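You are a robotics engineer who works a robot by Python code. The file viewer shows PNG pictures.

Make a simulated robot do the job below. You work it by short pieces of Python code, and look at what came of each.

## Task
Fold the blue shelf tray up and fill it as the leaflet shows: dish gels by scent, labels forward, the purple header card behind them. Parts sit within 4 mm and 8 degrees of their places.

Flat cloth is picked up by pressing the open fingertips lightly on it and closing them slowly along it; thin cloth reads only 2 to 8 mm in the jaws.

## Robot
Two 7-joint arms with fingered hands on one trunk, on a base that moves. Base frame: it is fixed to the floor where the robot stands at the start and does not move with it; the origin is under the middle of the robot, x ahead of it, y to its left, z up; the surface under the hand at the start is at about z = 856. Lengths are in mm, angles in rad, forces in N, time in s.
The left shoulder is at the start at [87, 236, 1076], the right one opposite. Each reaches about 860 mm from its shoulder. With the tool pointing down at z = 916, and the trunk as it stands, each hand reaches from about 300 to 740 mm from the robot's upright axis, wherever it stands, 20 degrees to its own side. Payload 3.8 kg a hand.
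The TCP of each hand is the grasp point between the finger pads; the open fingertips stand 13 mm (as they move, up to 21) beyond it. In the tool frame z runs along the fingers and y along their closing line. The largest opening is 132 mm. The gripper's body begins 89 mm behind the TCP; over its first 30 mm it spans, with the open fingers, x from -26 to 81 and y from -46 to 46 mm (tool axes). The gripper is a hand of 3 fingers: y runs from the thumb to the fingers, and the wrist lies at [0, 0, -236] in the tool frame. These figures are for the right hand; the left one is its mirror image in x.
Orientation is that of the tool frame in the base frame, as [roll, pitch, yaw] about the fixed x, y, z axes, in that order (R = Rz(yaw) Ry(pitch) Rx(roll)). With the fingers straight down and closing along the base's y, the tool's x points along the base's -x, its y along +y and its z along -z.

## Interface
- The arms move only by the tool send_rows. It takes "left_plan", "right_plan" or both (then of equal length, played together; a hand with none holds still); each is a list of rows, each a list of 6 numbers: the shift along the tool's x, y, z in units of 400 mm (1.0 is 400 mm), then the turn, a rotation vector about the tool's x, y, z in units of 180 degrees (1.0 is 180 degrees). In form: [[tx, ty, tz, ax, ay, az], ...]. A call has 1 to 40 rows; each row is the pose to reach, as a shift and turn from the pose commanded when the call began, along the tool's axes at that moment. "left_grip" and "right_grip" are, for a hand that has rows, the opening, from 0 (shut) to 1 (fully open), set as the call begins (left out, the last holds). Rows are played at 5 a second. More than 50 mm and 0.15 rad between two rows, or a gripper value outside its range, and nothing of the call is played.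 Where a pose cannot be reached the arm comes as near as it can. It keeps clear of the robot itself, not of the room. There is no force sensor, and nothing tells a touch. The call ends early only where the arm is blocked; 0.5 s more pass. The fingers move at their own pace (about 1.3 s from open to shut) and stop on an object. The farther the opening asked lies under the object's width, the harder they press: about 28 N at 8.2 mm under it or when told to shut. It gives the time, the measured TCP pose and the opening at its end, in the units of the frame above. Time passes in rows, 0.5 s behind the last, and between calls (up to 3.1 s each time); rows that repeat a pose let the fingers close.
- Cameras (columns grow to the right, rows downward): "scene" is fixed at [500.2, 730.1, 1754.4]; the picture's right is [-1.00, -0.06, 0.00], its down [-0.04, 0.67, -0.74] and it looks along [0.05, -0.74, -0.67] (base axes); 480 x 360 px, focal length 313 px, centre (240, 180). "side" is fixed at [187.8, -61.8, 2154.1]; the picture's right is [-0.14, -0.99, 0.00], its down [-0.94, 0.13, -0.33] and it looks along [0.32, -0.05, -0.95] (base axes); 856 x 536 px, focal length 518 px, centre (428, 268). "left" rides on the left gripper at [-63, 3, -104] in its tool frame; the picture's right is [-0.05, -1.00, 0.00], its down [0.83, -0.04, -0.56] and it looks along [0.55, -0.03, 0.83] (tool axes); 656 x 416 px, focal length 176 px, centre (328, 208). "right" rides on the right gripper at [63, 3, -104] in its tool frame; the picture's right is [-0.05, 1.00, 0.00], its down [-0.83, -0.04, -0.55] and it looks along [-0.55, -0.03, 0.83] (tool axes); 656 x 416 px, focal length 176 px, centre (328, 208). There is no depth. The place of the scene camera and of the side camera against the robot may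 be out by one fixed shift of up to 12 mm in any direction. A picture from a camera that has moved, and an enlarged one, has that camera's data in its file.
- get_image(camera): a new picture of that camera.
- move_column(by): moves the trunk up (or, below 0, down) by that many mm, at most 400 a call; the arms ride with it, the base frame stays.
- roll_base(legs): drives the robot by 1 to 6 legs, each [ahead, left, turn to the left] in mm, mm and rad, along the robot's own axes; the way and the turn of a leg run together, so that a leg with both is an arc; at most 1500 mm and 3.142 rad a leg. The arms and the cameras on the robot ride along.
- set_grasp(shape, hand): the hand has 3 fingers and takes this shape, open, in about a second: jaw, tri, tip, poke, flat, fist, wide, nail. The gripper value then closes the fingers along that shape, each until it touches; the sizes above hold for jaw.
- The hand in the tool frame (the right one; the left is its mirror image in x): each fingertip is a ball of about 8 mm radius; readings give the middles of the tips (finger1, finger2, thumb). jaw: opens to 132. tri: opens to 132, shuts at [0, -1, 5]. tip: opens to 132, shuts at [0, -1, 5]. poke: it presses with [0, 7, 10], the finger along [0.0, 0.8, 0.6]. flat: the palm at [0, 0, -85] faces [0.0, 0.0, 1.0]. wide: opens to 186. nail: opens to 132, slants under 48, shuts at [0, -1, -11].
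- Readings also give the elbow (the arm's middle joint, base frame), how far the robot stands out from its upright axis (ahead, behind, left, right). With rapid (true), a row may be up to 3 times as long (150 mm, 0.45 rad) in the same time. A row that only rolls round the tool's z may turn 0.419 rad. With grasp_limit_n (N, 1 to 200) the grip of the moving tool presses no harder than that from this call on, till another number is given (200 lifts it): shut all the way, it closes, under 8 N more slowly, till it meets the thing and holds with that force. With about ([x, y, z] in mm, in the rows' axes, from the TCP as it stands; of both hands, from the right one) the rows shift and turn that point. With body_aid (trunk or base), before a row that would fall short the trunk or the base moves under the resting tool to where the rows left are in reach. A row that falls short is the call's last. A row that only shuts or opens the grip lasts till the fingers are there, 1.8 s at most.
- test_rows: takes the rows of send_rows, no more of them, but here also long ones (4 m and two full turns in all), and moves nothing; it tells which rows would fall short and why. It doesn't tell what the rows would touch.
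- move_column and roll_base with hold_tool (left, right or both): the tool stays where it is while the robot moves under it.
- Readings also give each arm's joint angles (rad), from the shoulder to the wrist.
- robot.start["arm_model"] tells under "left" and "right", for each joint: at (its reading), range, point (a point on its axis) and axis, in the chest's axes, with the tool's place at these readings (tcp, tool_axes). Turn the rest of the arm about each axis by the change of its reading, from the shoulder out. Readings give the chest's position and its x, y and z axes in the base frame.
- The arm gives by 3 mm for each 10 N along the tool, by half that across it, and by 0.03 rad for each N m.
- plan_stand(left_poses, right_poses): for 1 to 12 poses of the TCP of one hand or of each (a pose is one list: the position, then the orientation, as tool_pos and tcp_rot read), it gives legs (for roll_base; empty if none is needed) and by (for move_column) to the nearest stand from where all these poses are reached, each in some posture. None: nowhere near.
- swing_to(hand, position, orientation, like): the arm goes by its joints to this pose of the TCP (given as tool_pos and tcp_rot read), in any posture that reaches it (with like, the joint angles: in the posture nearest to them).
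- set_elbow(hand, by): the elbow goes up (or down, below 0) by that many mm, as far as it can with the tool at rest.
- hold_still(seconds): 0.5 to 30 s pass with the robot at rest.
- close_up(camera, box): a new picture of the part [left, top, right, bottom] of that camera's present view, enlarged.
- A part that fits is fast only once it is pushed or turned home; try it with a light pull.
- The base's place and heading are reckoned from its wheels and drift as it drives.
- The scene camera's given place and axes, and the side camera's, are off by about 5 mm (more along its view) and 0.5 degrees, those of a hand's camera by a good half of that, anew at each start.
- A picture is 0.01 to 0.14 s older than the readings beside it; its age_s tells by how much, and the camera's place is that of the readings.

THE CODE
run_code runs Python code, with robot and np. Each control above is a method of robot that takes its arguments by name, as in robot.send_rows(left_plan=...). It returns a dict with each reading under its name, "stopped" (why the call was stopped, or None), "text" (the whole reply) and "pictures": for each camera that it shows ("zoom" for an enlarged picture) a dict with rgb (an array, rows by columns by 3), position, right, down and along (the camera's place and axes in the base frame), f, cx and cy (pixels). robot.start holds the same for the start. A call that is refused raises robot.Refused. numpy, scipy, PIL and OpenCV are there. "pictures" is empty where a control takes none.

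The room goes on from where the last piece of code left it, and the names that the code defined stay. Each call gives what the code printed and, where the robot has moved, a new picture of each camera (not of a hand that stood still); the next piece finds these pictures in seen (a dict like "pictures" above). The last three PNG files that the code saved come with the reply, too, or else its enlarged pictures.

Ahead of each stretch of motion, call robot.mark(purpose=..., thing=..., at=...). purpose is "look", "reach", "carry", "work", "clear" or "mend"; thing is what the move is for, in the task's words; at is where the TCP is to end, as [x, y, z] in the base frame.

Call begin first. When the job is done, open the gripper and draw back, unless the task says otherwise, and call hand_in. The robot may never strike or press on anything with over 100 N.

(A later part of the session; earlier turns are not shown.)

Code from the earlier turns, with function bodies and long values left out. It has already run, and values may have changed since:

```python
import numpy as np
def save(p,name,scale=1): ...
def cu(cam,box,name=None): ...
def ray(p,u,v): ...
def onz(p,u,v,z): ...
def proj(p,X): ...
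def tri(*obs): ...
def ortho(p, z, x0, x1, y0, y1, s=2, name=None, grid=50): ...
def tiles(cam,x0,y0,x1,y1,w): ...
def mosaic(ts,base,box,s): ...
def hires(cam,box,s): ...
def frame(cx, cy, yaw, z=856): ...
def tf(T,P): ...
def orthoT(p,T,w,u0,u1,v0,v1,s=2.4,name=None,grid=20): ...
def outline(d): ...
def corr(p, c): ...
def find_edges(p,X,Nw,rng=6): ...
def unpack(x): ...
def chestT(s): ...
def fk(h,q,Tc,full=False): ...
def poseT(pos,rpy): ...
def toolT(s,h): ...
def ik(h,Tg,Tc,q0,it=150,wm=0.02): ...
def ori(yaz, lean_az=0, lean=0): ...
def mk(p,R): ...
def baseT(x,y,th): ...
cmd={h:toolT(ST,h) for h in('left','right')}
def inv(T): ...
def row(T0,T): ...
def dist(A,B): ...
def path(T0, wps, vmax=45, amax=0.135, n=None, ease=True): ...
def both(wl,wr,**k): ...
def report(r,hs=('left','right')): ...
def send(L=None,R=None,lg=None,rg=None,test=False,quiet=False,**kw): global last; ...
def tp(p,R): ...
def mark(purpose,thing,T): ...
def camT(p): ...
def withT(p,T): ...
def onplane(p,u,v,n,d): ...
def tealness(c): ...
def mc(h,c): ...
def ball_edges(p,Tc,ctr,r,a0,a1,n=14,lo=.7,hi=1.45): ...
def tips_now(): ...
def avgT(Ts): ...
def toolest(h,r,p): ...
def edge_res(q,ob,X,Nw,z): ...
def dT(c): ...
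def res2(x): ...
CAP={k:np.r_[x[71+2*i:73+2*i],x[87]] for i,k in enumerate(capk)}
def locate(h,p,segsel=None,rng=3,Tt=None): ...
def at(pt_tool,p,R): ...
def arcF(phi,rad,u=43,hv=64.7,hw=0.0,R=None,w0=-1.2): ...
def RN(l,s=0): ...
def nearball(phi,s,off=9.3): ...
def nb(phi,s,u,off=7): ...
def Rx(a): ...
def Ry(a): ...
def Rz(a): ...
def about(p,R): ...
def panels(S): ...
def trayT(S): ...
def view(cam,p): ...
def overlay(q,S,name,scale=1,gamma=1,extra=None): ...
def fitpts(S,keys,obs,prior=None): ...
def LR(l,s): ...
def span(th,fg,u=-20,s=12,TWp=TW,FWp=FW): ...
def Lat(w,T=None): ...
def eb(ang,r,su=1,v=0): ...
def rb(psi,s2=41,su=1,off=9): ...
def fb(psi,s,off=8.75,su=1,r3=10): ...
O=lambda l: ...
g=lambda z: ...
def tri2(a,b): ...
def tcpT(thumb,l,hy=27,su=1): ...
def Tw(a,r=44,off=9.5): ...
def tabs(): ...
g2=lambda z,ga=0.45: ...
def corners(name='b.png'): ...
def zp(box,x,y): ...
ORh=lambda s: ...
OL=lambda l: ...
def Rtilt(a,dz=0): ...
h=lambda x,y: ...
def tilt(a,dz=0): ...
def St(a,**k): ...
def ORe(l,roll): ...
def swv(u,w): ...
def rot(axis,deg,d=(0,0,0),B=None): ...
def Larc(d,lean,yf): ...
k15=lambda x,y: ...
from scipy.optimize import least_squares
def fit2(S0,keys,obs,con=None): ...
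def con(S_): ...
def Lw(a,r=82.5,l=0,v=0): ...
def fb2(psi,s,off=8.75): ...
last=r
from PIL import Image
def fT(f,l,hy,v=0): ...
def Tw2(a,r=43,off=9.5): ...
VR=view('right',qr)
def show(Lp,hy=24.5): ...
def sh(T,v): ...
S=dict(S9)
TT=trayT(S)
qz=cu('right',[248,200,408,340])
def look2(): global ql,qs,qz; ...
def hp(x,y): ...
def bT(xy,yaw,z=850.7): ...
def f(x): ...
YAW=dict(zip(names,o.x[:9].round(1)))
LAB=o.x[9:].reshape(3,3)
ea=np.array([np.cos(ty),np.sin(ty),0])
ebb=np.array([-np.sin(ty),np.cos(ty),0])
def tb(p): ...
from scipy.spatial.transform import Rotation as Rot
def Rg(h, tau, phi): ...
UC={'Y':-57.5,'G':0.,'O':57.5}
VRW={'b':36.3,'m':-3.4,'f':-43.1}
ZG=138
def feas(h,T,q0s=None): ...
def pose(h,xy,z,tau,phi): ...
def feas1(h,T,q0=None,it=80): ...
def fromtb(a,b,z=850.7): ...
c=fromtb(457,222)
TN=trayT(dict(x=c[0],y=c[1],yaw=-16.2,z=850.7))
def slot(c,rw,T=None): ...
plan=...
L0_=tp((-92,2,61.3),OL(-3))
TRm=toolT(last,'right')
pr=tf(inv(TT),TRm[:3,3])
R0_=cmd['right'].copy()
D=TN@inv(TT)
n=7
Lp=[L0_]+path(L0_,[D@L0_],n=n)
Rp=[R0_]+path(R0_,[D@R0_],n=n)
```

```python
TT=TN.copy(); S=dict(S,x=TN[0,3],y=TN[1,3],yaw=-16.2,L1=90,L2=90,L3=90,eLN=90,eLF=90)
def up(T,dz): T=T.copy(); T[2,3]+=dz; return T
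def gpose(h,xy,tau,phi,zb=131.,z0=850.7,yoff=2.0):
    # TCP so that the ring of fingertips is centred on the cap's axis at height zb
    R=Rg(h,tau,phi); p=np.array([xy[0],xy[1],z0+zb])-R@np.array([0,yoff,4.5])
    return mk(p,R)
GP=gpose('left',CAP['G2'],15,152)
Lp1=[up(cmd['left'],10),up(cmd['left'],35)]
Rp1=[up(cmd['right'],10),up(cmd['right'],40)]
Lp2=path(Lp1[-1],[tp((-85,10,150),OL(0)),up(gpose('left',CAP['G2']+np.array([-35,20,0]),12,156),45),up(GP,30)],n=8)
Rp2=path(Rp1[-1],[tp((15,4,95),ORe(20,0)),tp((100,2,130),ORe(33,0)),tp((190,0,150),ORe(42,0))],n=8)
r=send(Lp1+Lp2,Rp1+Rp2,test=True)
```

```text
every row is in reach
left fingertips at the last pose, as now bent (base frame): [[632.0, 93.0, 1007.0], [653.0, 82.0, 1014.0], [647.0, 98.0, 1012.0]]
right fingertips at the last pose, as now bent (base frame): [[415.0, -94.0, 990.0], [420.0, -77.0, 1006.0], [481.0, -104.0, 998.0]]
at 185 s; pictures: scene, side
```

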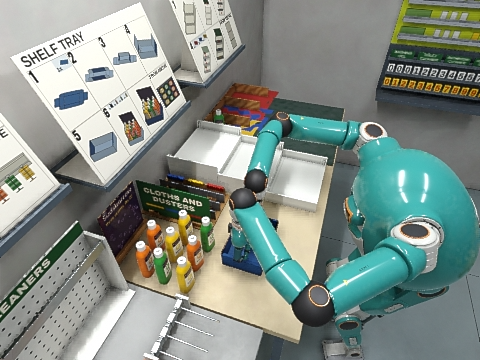

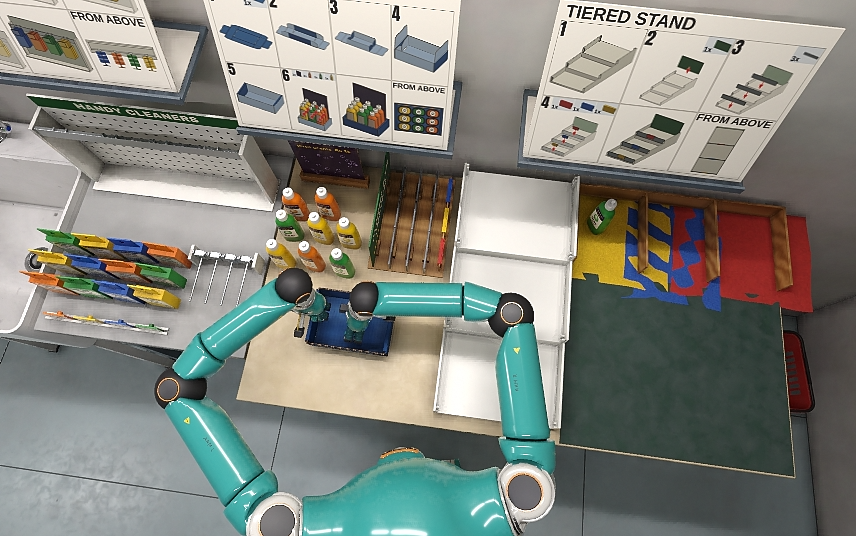

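```python
GP=gpose('left',CAP['Y1'],15,150)
mark('clear','blue shelf tray',Lp1[-1])
r=send(Lp1,Rp1,quiet=True)
Lp2=path(cmd['left'],[tp((-105,12,150),OL(0)),up(gpose('left',CAP['Y1']+np.array([-40,0,0]),12,154),48),up(GP,30)],n=8)
mark('reach','lemon dish gel',GP)
r=send(Lp2,Rp2,lg=42/186)
def bottle_pts(n=40):
    secs=[(0,24.5,16),(6,26.3,17.8),(35,26.5,18),(80,24.6,16.8),(105,23,15.8),(114,18,14),(121,12,12)]
    t=np.linspace(0,2*np.pi,n); L=[]
    for z,a,b in secs:
        e=2/3.2 if z<110 else (2/2.5 if z<120 else 1)
        L.append(np.c_[a*np.sign(np.cos(t))*abs(np.cos(t))**e,b*np.sign(np.sin(t))*abs(np.sin(t))**e,z+0*t])
    for z,rr in [(122,12.3),(141,12.3),(148,4)]: L.append(np.c_[rr*np.cos(t),rr*np.sin(t),z+0*t])
    a=LAB; L.append(np.array([[-a[0,0],-a[0,1],a[0,2]],[a[0,0],-a[0,1],a[0,2]],[a[1,0],-a[1,1],a[1,2]],[a[2,0],-a[2,1],a[2,2]],[-a[2,0],-a[2,1],a[2,2]],[-a[1,0],-a[1,1],a[1,2]],[-a[0,0],-a[0,1],a[0,2]]]))
    return L
from PIL import ImageDraw
def drawB(q,Ts,name,scale=1,gamma=1,which=None,tray=None,col=(255,0,255)):
    im=Image.fromarray((((np.asarray(q['rgb'])/255.)**gamma)*255).astype('uint8')); im=im.resize((int(im.width*scale),int(im.height*scale)),Image.LANCZOS)
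    d=ImageDraw.Draw(im); B=bottle_pts()
    def poly(T,P,c):
        X=[tf(T,p) for p in P]
        if min((x-q['position'])@np.array(q['along']) for x in X)<5: return
        d.line([tuple(proj(q,x)*scale) for x in X],fill=c,width=1)
    for T in Ts:
        for i,P in enumerate(B):
            if which is None or i in which: poly(T,P,col)
    if tray is not None:
        for P in TRAYL: poly(tray,P,(255,60,60))
    im.save(name)
def seg(a,b,n=6): return np.linspace(a,b,n)
TRAYL=[seg((-89.5,s*64,2.6),(89.5,s*64,2.6)) for s in (1,-1)]+[seg((s*89.5,-64,2.6),(s*89.5,64,2.6)) for s in (1,-1)]+[seg((s*90,-62.6,56.5),(s*90,62.6,56.5)) for s in (1,-1)]+[seg((s*98.8,-67,55),(s*98.8,67,55)) for s in (1,-1)]+[seg((-95.5,s*70,53.6),(95.5,s*70,53.6)) for s in (1,-1)]
ql=cu('left',[218,100,438,400]); VL=view('left',ql)
drawB(VL,[bT(CAP['Y1'],YAW['Y1'])],'a.png',2)
qs=cu('side',[280,275,420,365]); VS=view('side',qs); drawB(VS,[],'c.png',1.5,0.7,tray=TT)
```

```text
left tray pos [-206.1  139.4  164. ] meas-cmd [ 0.4  0.1 -1.3] rot err [-0.2  0.3 -0.1] gap 42.0 tips [[-12.5, 30.1, 5.1], [11.8, 28.6, 4.7], [0.9, -29.4, 4.7]] q [ 2.05  1.   -1.11  0.97 -1.55  1.62  1.5 ]
right tray pos [188.1   0.1 149.4] meas-cmd [-1.9  0.1 -0.6] rot err [ 0.1 -0.1 -0.2] gap 48.3 tips [[12.2, 32.4, 5.1], [-12.0, 31.3, 5.7], [0.8, -33.4, 4.1]] q [ 1.84  1.54 -1.07  2.21  1.98 -0.91 -1.76]
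t 188.3 stopped None chest [38.9, 0.8, 1078.9]
at 188 s; pictures: scene, right, left, side, a.png, c.png
```

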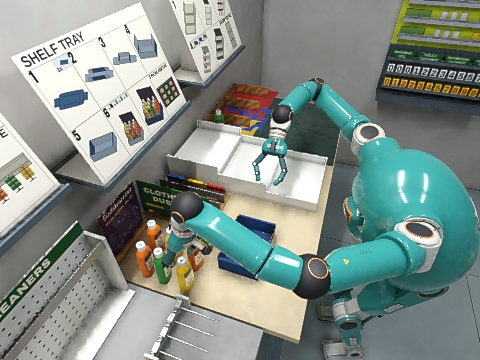

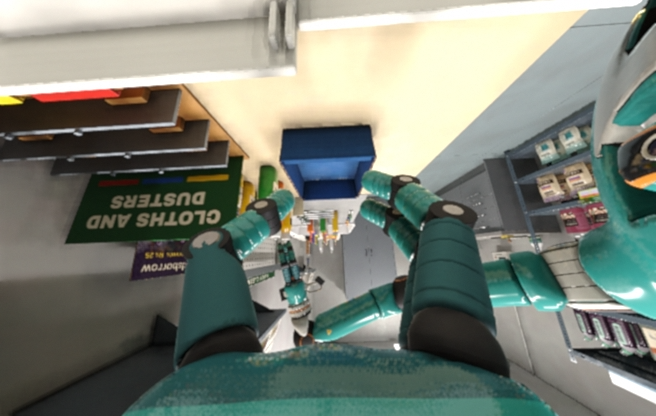

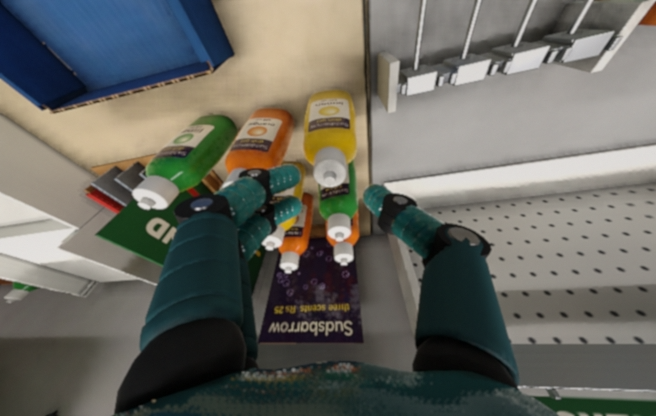

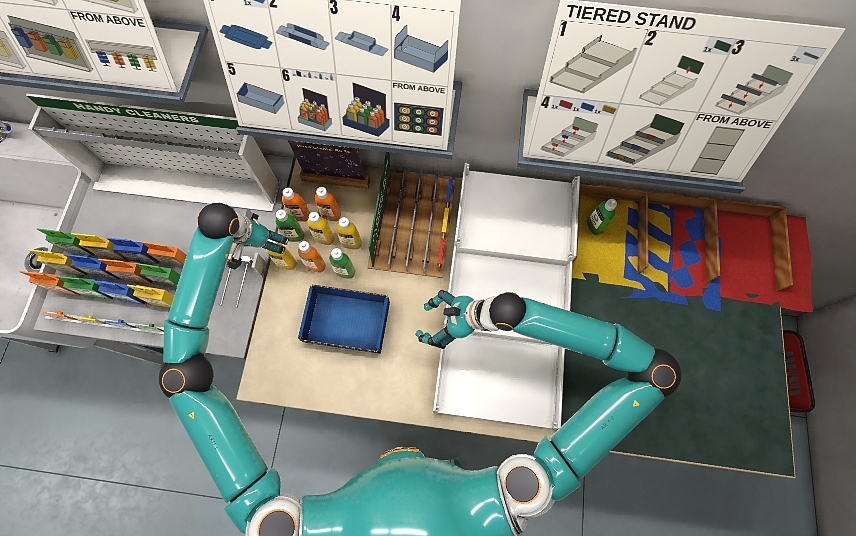

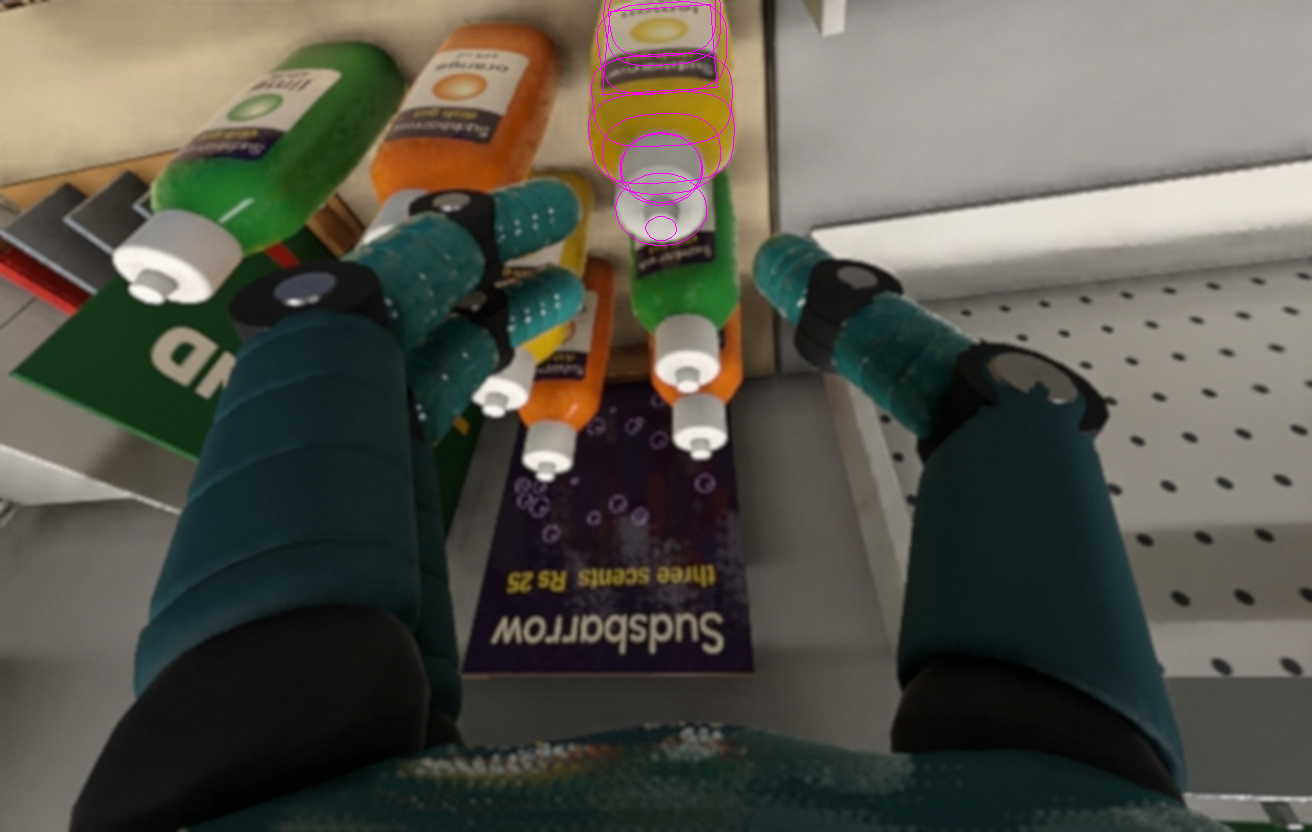

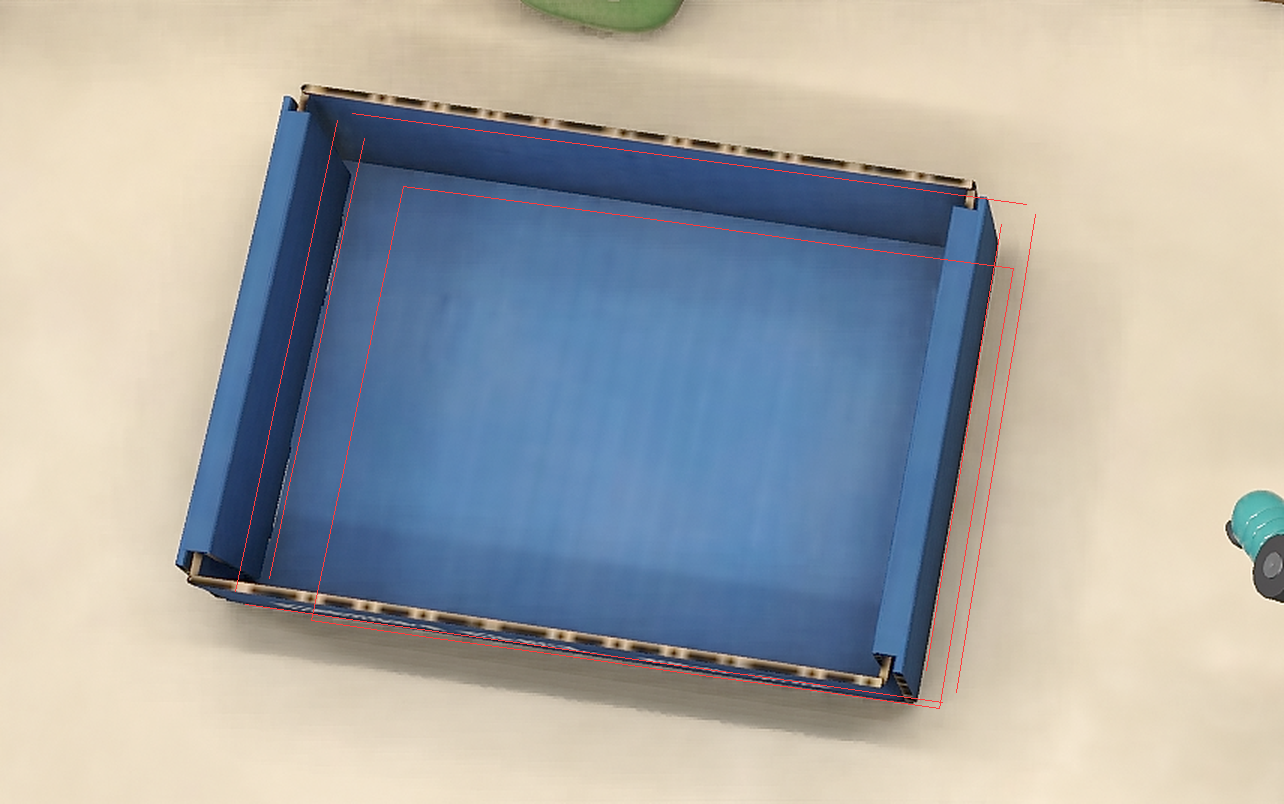

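```python
def pl(i,x,y,s=1.5): return (x/s,y/s)
def fitT(obs,x0):
    def f(x):
        T=trayT(dict(x=x[0],y=x[1],yaw=x[2],z=850.7)); r=[]
        for q,P,px in obs: r+=list(proj(q,tf(T,np.array(P,float)))-np.array(px))
        return r
    o=least_squares(f,x0,loss='soft_l1'); print(o.x.round(2),np.linalg.norm(o.fun.reshape(-1,2),axis=1).round(1)); return o.x
obs=[(VS,(-90,62.6,56.5),pl(0,310,113)),(VS,(-90,-62.6,56.5),pl(0,208,552)),(VS,(90,62.6,56.5),pl(0,953,207)),(VS,(90,-62.6,56.5),pl(0,874,653)),
(VS,(-98.8,67,55),pl(0,284,96)),(VS,(-98.8,-67,55),pl(0,176,565)),(VS,(98.8,67,55),pl(0,987,198)),(VS,(98.8,-67,55),pl(0,903,673))]
x=fitT(obs,[505,100,-16.2])
S.update(x=x[0],y=x[1],yaw=x[2]); TT=trayT(S)
drawB(VS,[],'c.png',1.5,0.7,tray=TT)
qlt=cu('left',[0,0,260,130]); drawB(view('left',qlt),[],'b.png',2,0.7,tray=TT)
ql=cu('left',[280,84,380,194]); VL=view('left',ql)
drawB(VL,[bT(CAP['Y1'],YAW['Y1'])],'a.png',2.4)
```

```text
[508.95  99.75 -16.84] [3.4 3.6 2.3 4.3 3.2 2.2 2.1 3.7]
at 188 s; pictures: c.png, b.png, a.png
```

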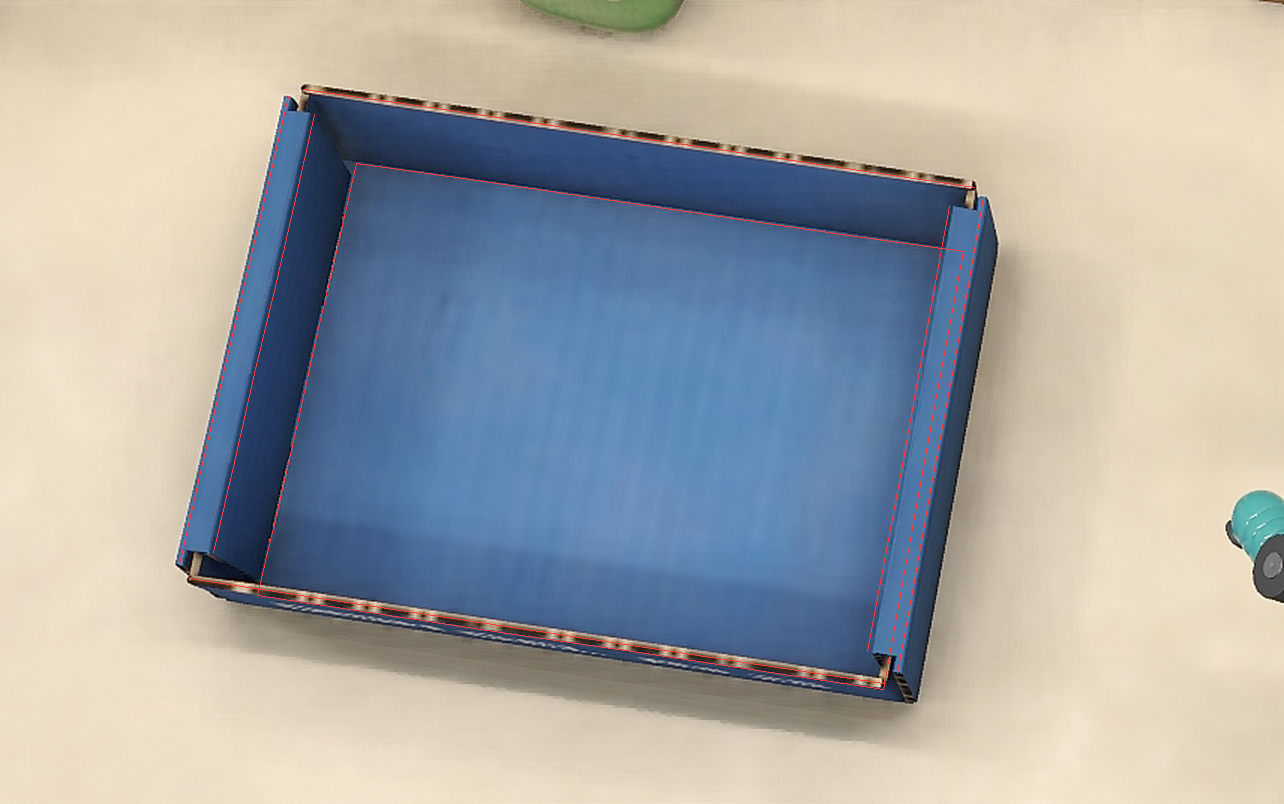

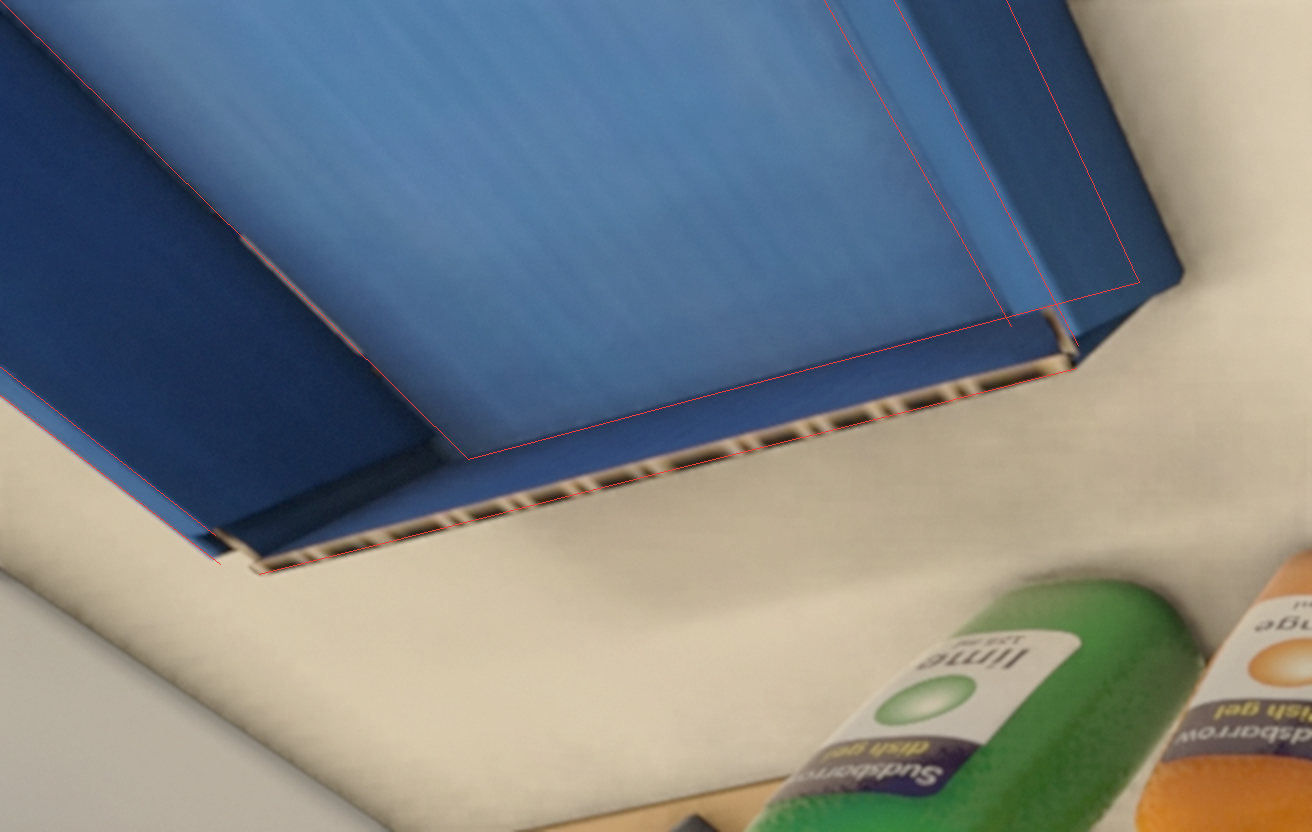

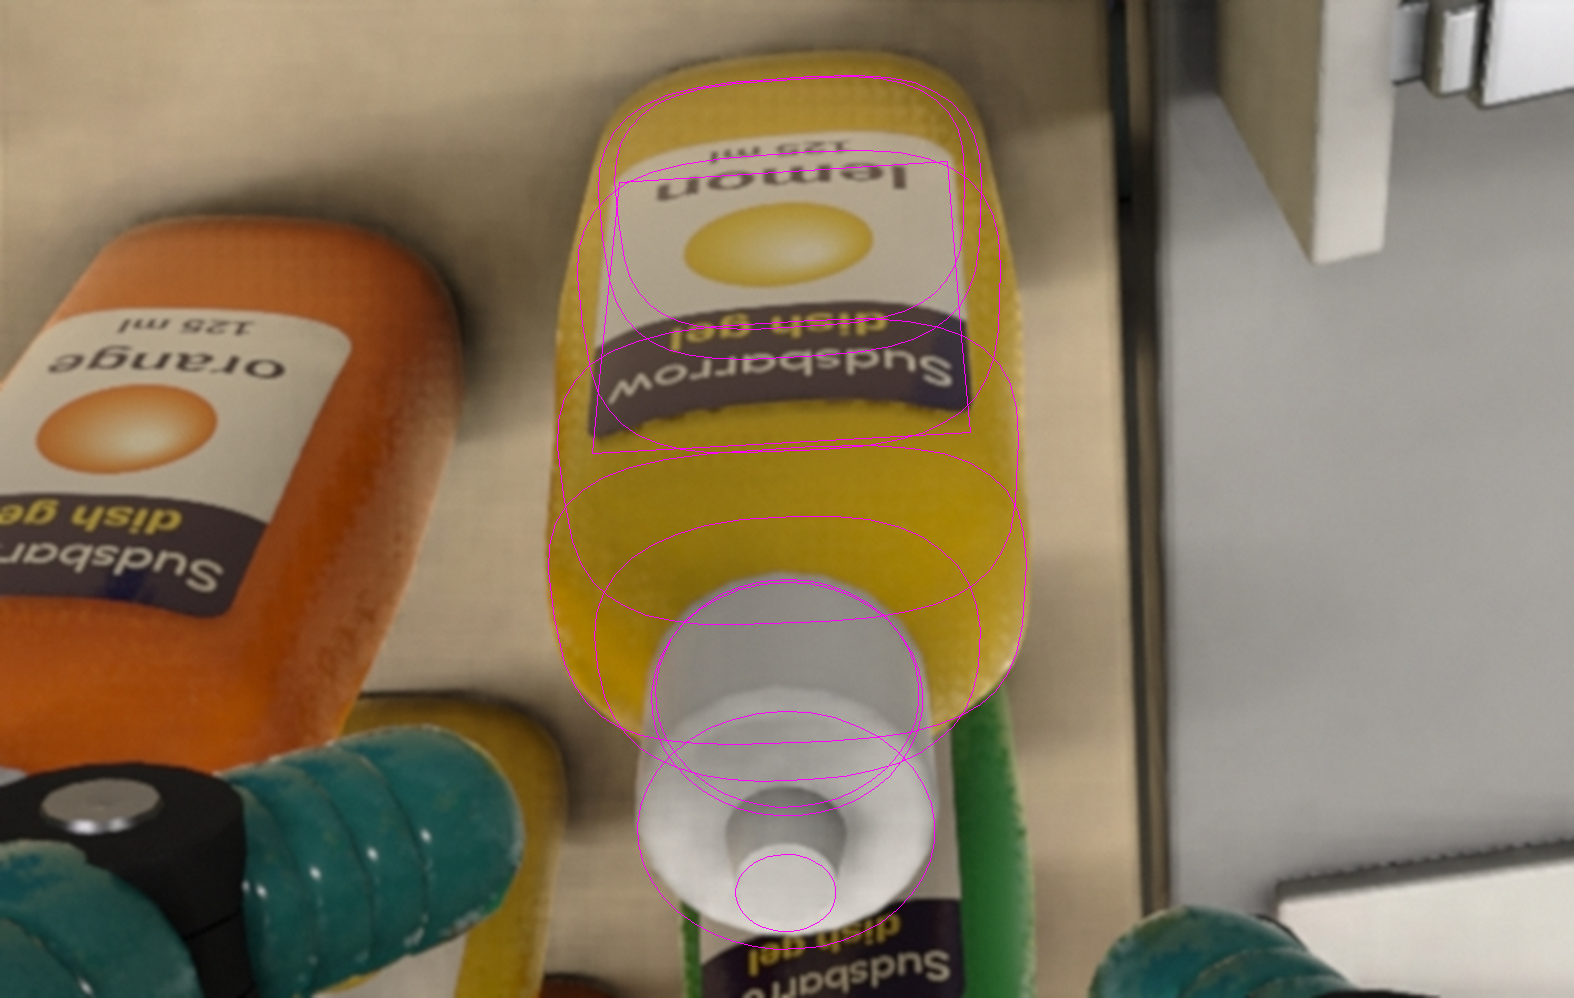

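```python
GP=gpose('left',CAP['Y1']+np.array([-0.5,0,0]),15,150,zb=132)
r=send([up(GP,18),up(GP,6),GP],None)
q0=cu('left',[280,94,380,214]); V0=view('left',q0)
drawB(V0,[bT(CAP['Y1'],YAW['Y1'])],'a.png',1.5,which=(1,7,8,9,10))
pre=toolT(r,'left')
r=send([GP],None,lg=0,grasp_limit_n=7.5)
q1=cu('left',[280,94,380,214]); V1=view('left',q1)
drawB(V1,[bT(CAP['Y1'],YAW['Y1'])],'b.png',1.5,which=(1,7,8,9,10))
```

```text
left tray pos [-192.1  131.2  134.7] meas-cmd [-0.  -1.5 -1.6] rot err [-0.2  0.3 -0. ] gap 42.0 tips [[-12.5, 30.1, 5.1], [11.8, 28.6, 4.7], [0.9, -29.4, 4.7]] q [ 2.    1.02 -1.11  1.04 -1.56  1.57  1.53]
t 189.9 stopped None chest [38.9, 0.7, 1078.9]
left tray pos [-192.1  131.2  134.9] meas-cmd [-0.  -1.5 -1.4] rot err [-0.2  0.3 -0. ] gap 17.6 tips [[-11.8, 16.6, 5.4], [12.0, 15.2, 4.6], [0.2, -19.2, 4.4]] q [ 2.    1.02 -1.11  1.04 -1.56  1.57  1.53]
t 191.4 stopped None chest [39.0, 0.7, 1078.9]
at 191 s; pictures: scene, left, side, a.png, b.png
```

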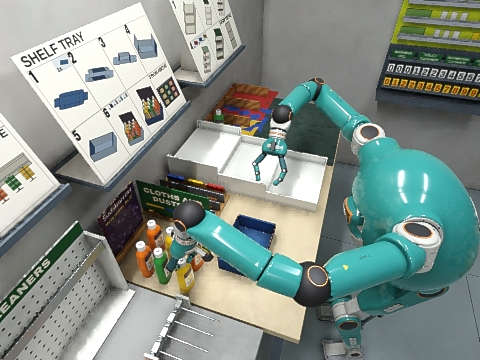

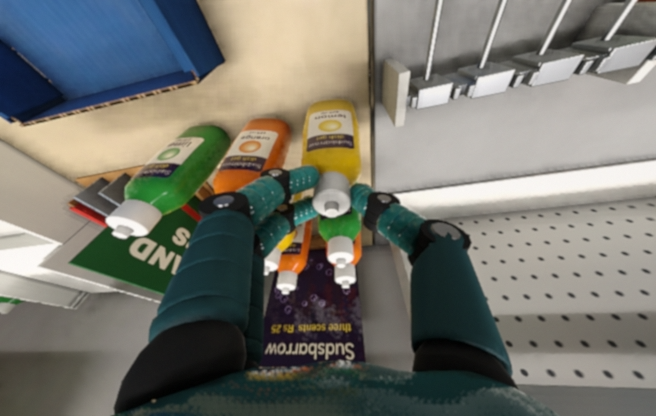

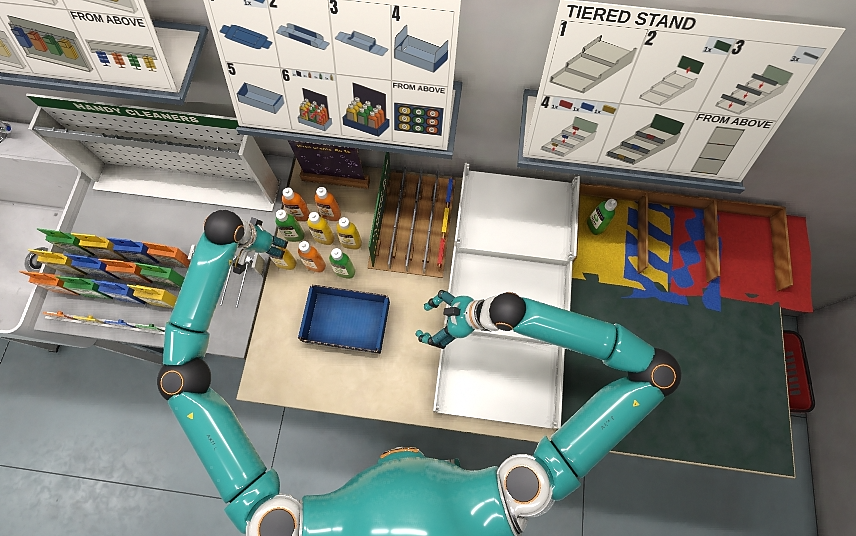

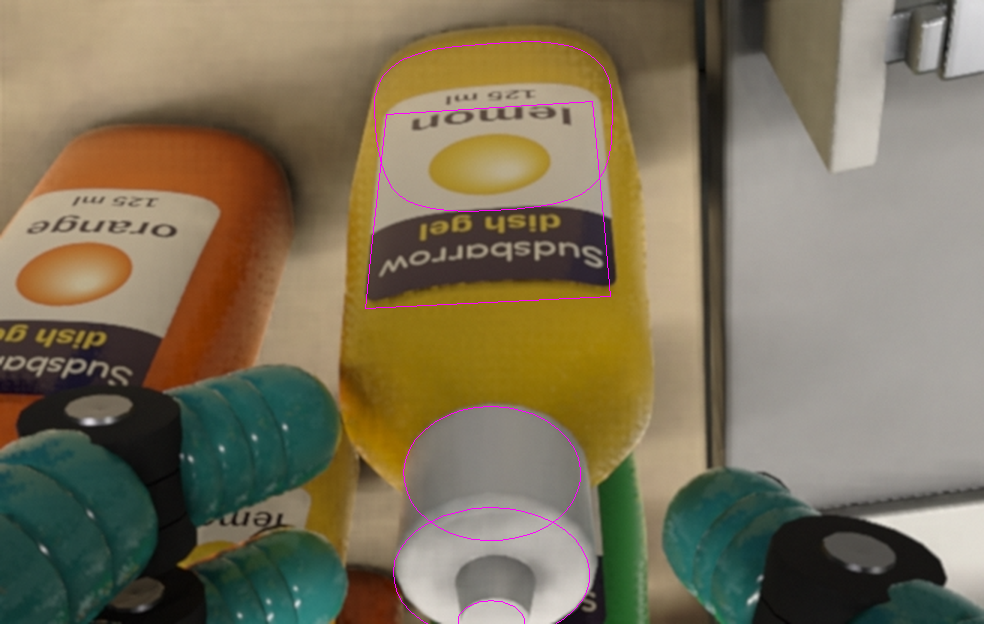

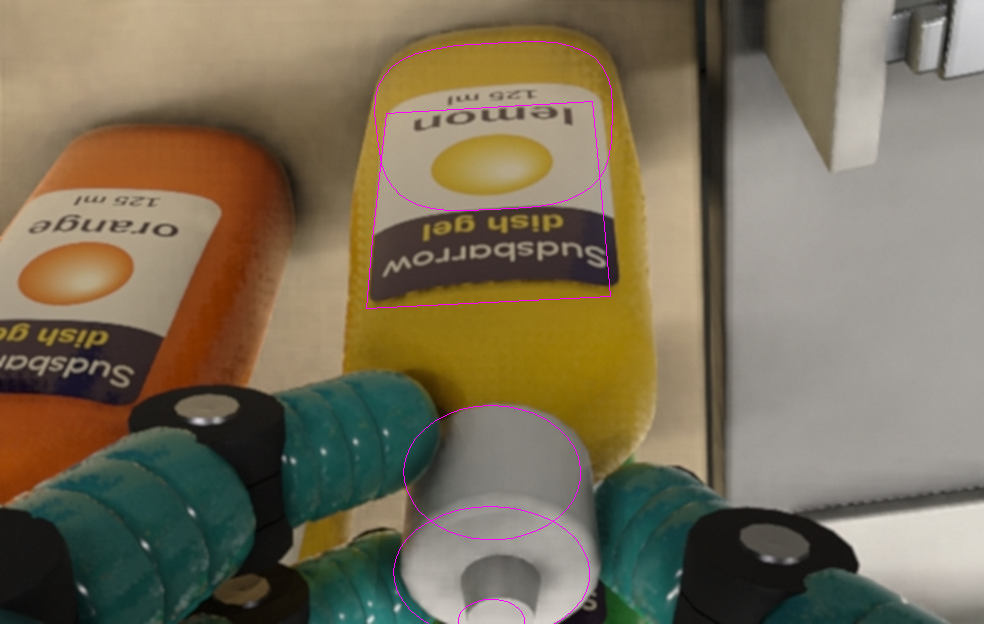

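```python
INH={}
def setin(h,n,r):
    INH[h]=inv(toolT(r,h))@bT(CAP[n],YAW[n])
setin('left','Y1',r)
def bpose(u,v,w,dyaw=0): return TT@mk(np.array([u,v,2.6+w]),Rz(dyaw) if dyaw else np.eye(3))
print(Rz(90).round(2))
def tool_for(h,Tb): return Tb@inv(INH[h])
def inhand(h,r=None): return toolT(r or last,h)@INH[h]
def rep_b(h):
    T=inv(TT)@inhand(h); print('bottle in tray',T[:3,3].round(1),'rot',np.degrees(Rot.from_matrix(T[:3,:3]).as_rotvec()).round(1))
u,v=UC['Y'],VRW['f']
wps=[up(cmd['left'],25),up(cmd['left'],55),tool_for('left',bpose(u-70,v+100,74,-3)),tool_for('left',bpose(u+3,v+22,72)),tool_for('left',bpose(u+1,v+3,48)),tool_for('left',bpose(u,v,12))]
wps[1][:3,3]+=np.array([-8,-2,0])
Lp=path(cmd['left'],wps,n=17)
for T in Lp: print((inv(TT)@T@INH['left'])[:3,3].round(0),end='')
r=send(Lp,None,test=True)
```

```text
[[ 0. -1.  0.]
 [ 1.  0.  0.]
 [ 0.  0.  1.]]
[-189.  136.   13.][-189.  135.   33.][-186.  130.   54.][-180.  121.   62.][-169.  107.   68.][-155.   90.   73.][-140.   71.   76.][-126.   55.   77.][-111.   40.   77.][-94.  24.  76.][-77.   9.  76.][-64.  -5.  75.][-55. -19.  75.][-55. -34.  64.][-57. -41.  45.][-57. -43.  24.][-58. -43.  15.]every row is in reach
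left fingertips at the last pose, as now bent (base frame): [[466.0, 158.0, 991.0], [488.0, 151.0, 998.0], [490.0, 187.0, 996.0]]
at 191 s; pictures: scene, side
```

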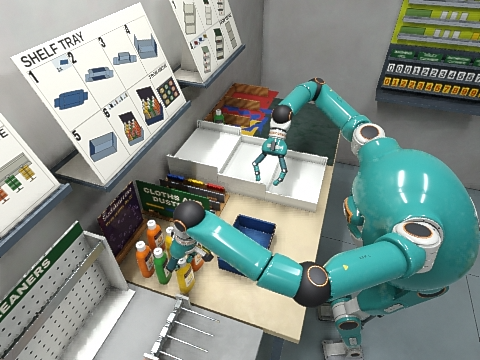

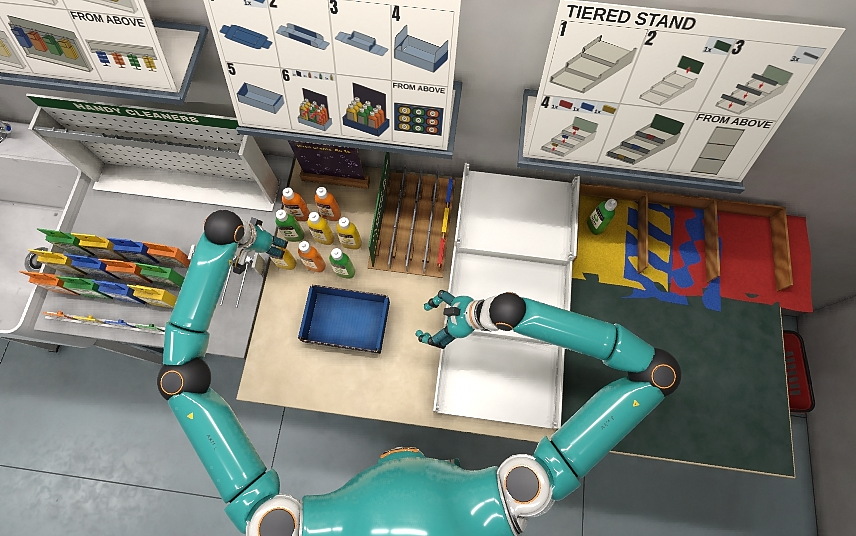

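```python
wps[2]=tool_for('left',bpose(-158,72,72,-4))
Lp=path(cmd['left'],wps,n=16)
mark('carry','lemon dish gel',tool_for('left',bpose(u,v,0)))
r=send(Lp,None); rep_b('left')
def check(h='left',extra=[]):
    global VL,VR,VS
    Tb=inhand(h)
    VL=view(h,cu(h,[208,40,448,192])); drawB(VL,[Tb]+extra,'a.png',2,0.7,which=(1,7,8,9,10),tray=TT)
    o='right' if h=='left' else 'left'
    q=robot.get_image(camera=o)['pictures'][o]; c=proj(view(o,q),tf(Tb,np.array([0,0,70.])))
    bx=[int(c[0]-72),int(c[1]-46),int(c[0]+72),int(c[1]+46)]
    if bx[0]>=0 and bx[1]>=0 and bx[2]<656 and bx[3]<416:
        VR=view(o,cu(o,bx)); drawB(VR,[Tb]+extra,'b.png',2,0.7,which=(1,2,4,7,8,9),tray=TT)
    VS=view('side',cu('side',[275,268,418,358])); drawB(VS,[Tb]+extra,'c.png',1.5,0.7,which=(1,8,9),tray=TT)
check()
```

```text
left tray pos [-58.9 -45.8 147.9] meas-cmd [ 0.3  0.2 -1.6] rot err [-0.2  0.  -0.3] gap 17.5 tips [[-11.9, 15.6, 4.9], [12.0, 15.2, 4.6], [0.2, -17.8, 4.2]] q [ 1.98  1.32 -1.03  2.06 -1.43  1.61  2.39]
t 195.1 stopped None chest [39.0, 0.0, 1080.4]
bottle in tray [-57.2 -43.4  13. ] rot [-0.2  0.  -0.3]
at 195 s; pictures: scene, left, side, a.png, b.png, c.png
```

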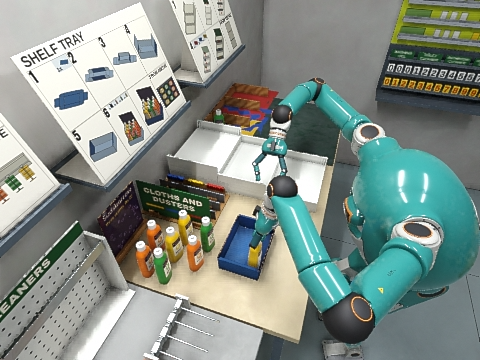

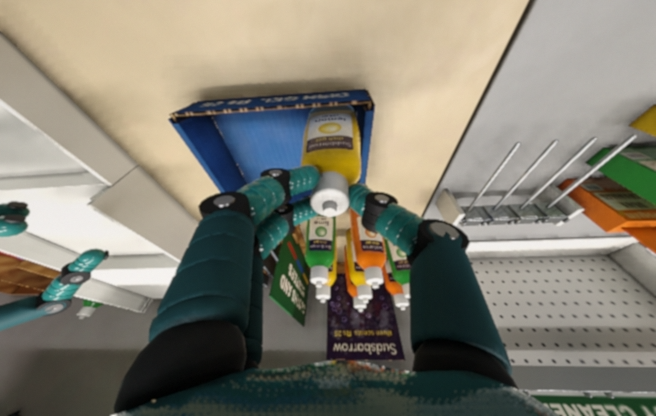

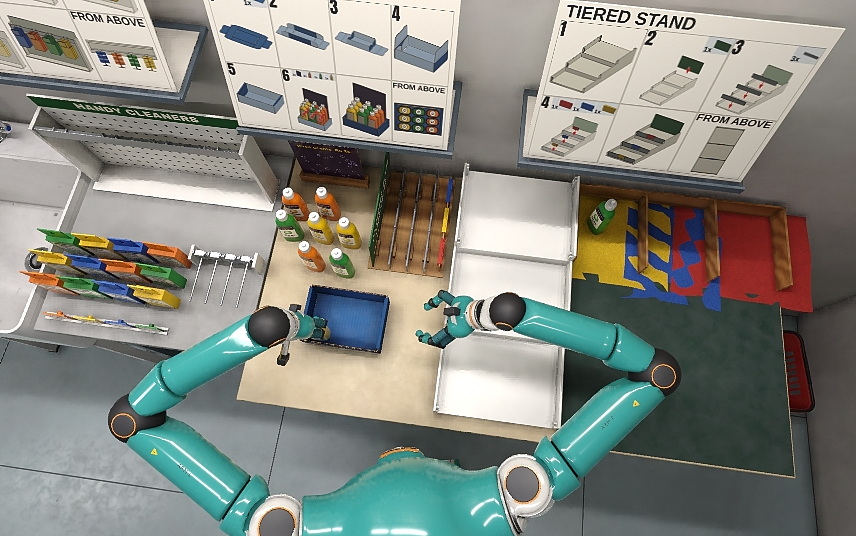

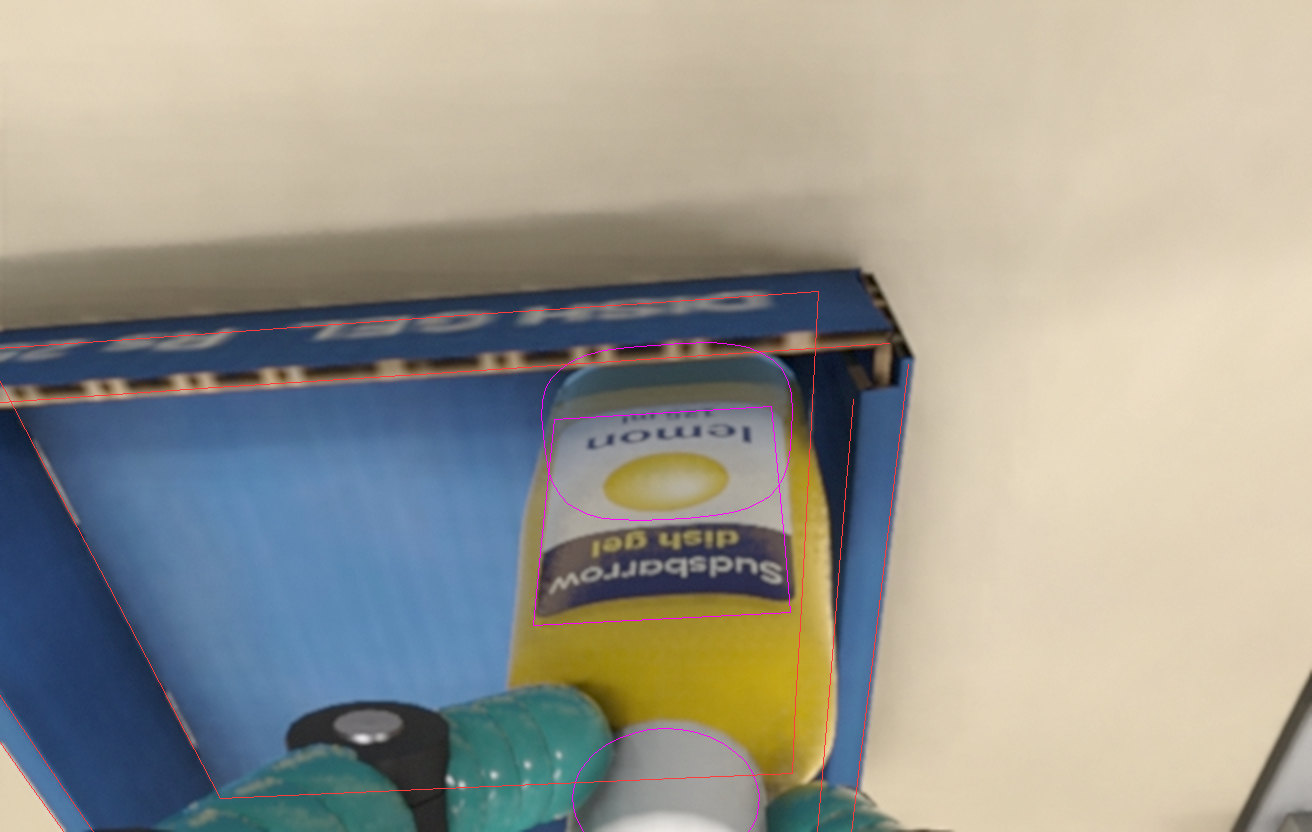

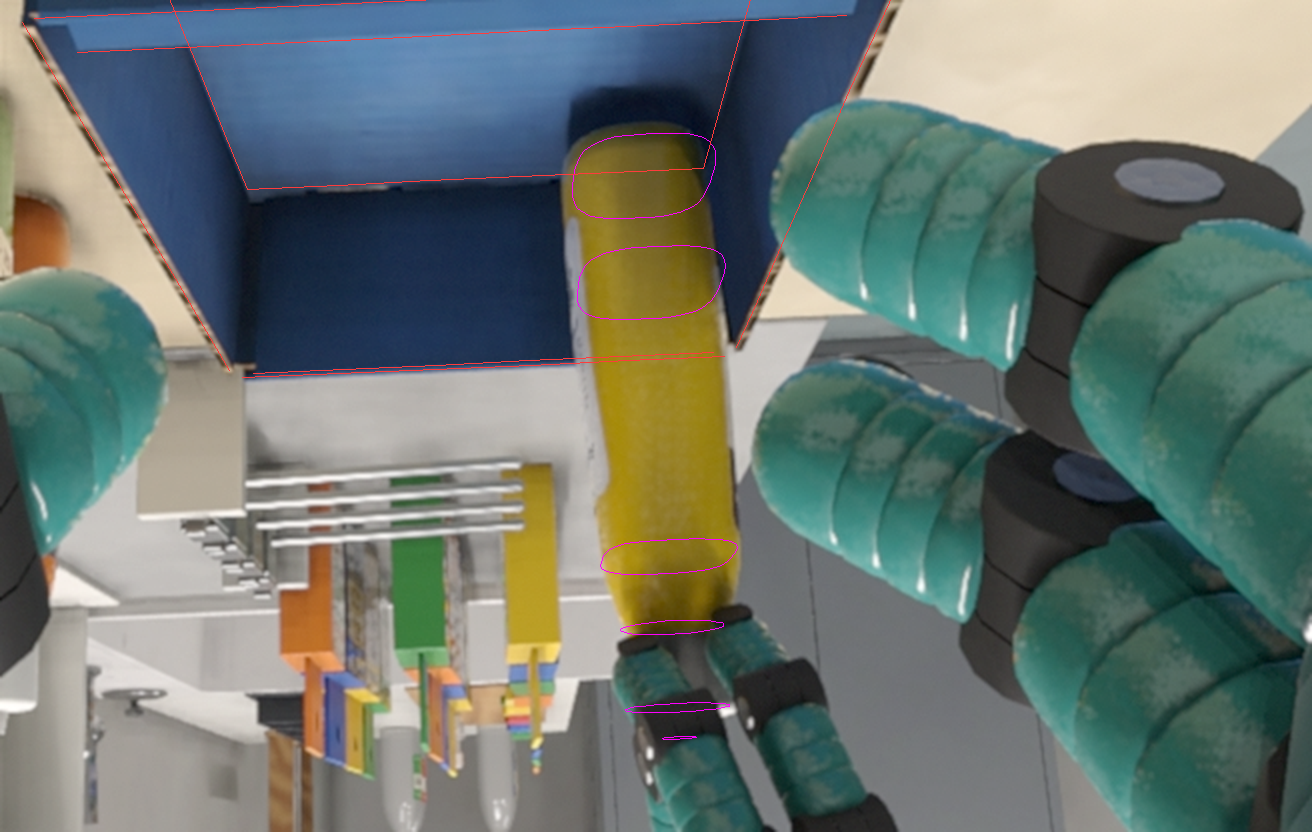

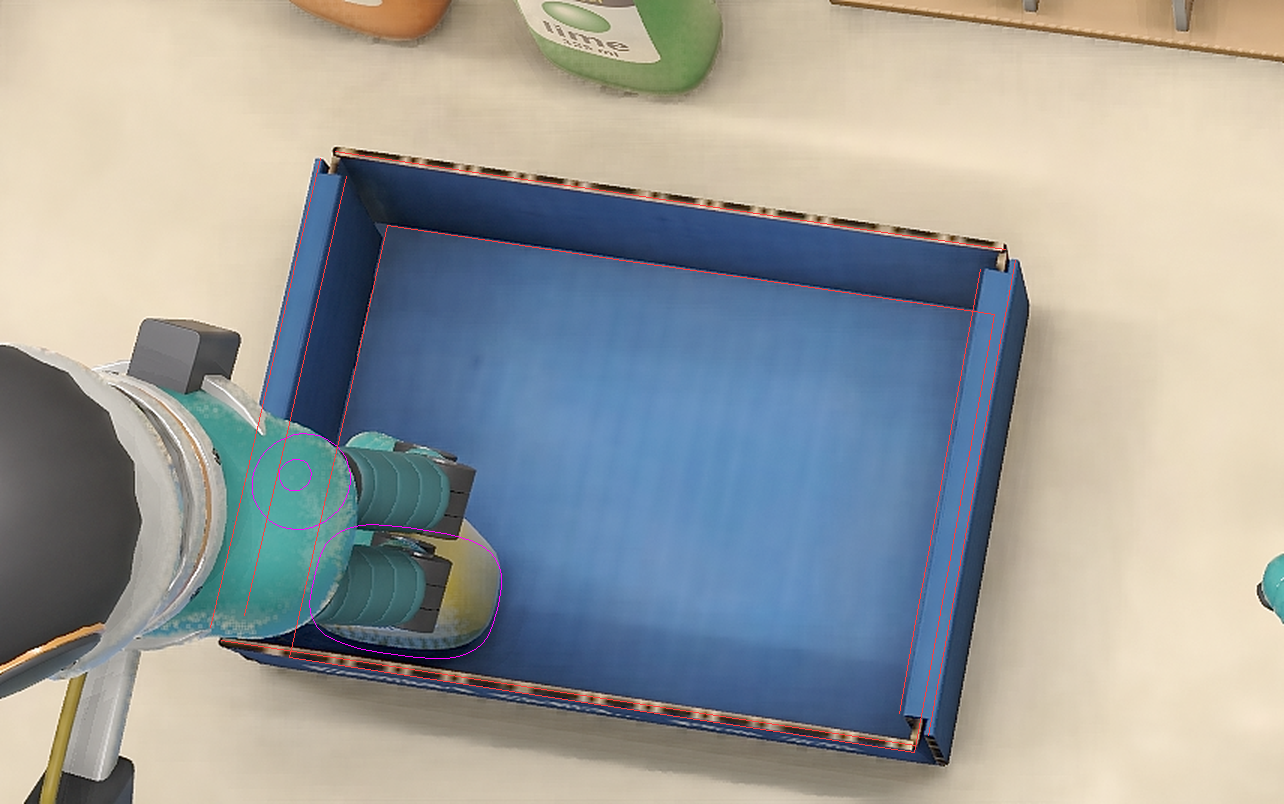

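```python
def swing(h,deg,side=0):
    # bottle's foot has swung by deg along the tool's forward direction (about the closing axis), about the grasp point
    B=INH[h]; c=tf(B,np.array([0,0,131.]))
    ax=np.array([0,1.,0])
    Rm=Rot.from_rotvec(ax*np.radians(deg)).as_matrix()
    Tm=mk(c-Rm@c,Rm)
    if (tf(Tm@B,np.zeros(3))-tf(B,np.zeros(3)))[0]*(1 if h=='left' else -1)*np.sign(deg)<0:
        Rm=Rm.T; Tm=mk(c-Rm@c,Rm)
    INH[h]=Tm@B
swing('left',1.3); rep_b('left')
def lower(h,u,v,ws=(7,2.5,0.6)):
    e=toolT(last,h)[:3,3]-cmd[h][:3,3]; e[2]=0
    P=[]
    for w in ws:
        T=tool_for(h,bpose(u,v,w)); T[:3,3]-=0.6*e; P.append(T)
    return send(P,None) if h=='left' else send(None,P)
r=lower('left',u,v); rep_b('left')
mark('clear','lemon dish gel',up(cmd['left'],35))
r=send([cmd['left']],None,lg=32/186,quiet=True)
check()
```

```text
bottle in tray [-56.9 -40.5  13. ] rot [ 1.1 -0.1 -0.3]
left tray pos [-58.4 -46.5 138. ] meas-cmd [ 1.  -0.4 -0.2] rot err [ 0.   0.1 -0.2] gap 17.5 tips [[-11.9, 15.6, 4.9], [12.0, 15.2, 4.6], [0.2, -17.8, 4.2]] q [ 1.96  1.31 -1.04  2.05 -1.44  1.6   2.39]
t 196.0 stopped None chest [38.9, 0.1, 1080.4]
bottle in tray [-56.8 -43.5   3. ] rot [ 0.   0.1 -0.2]
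at 197 s; pictures: scene, left, side, a.png, b.png, c.png
```

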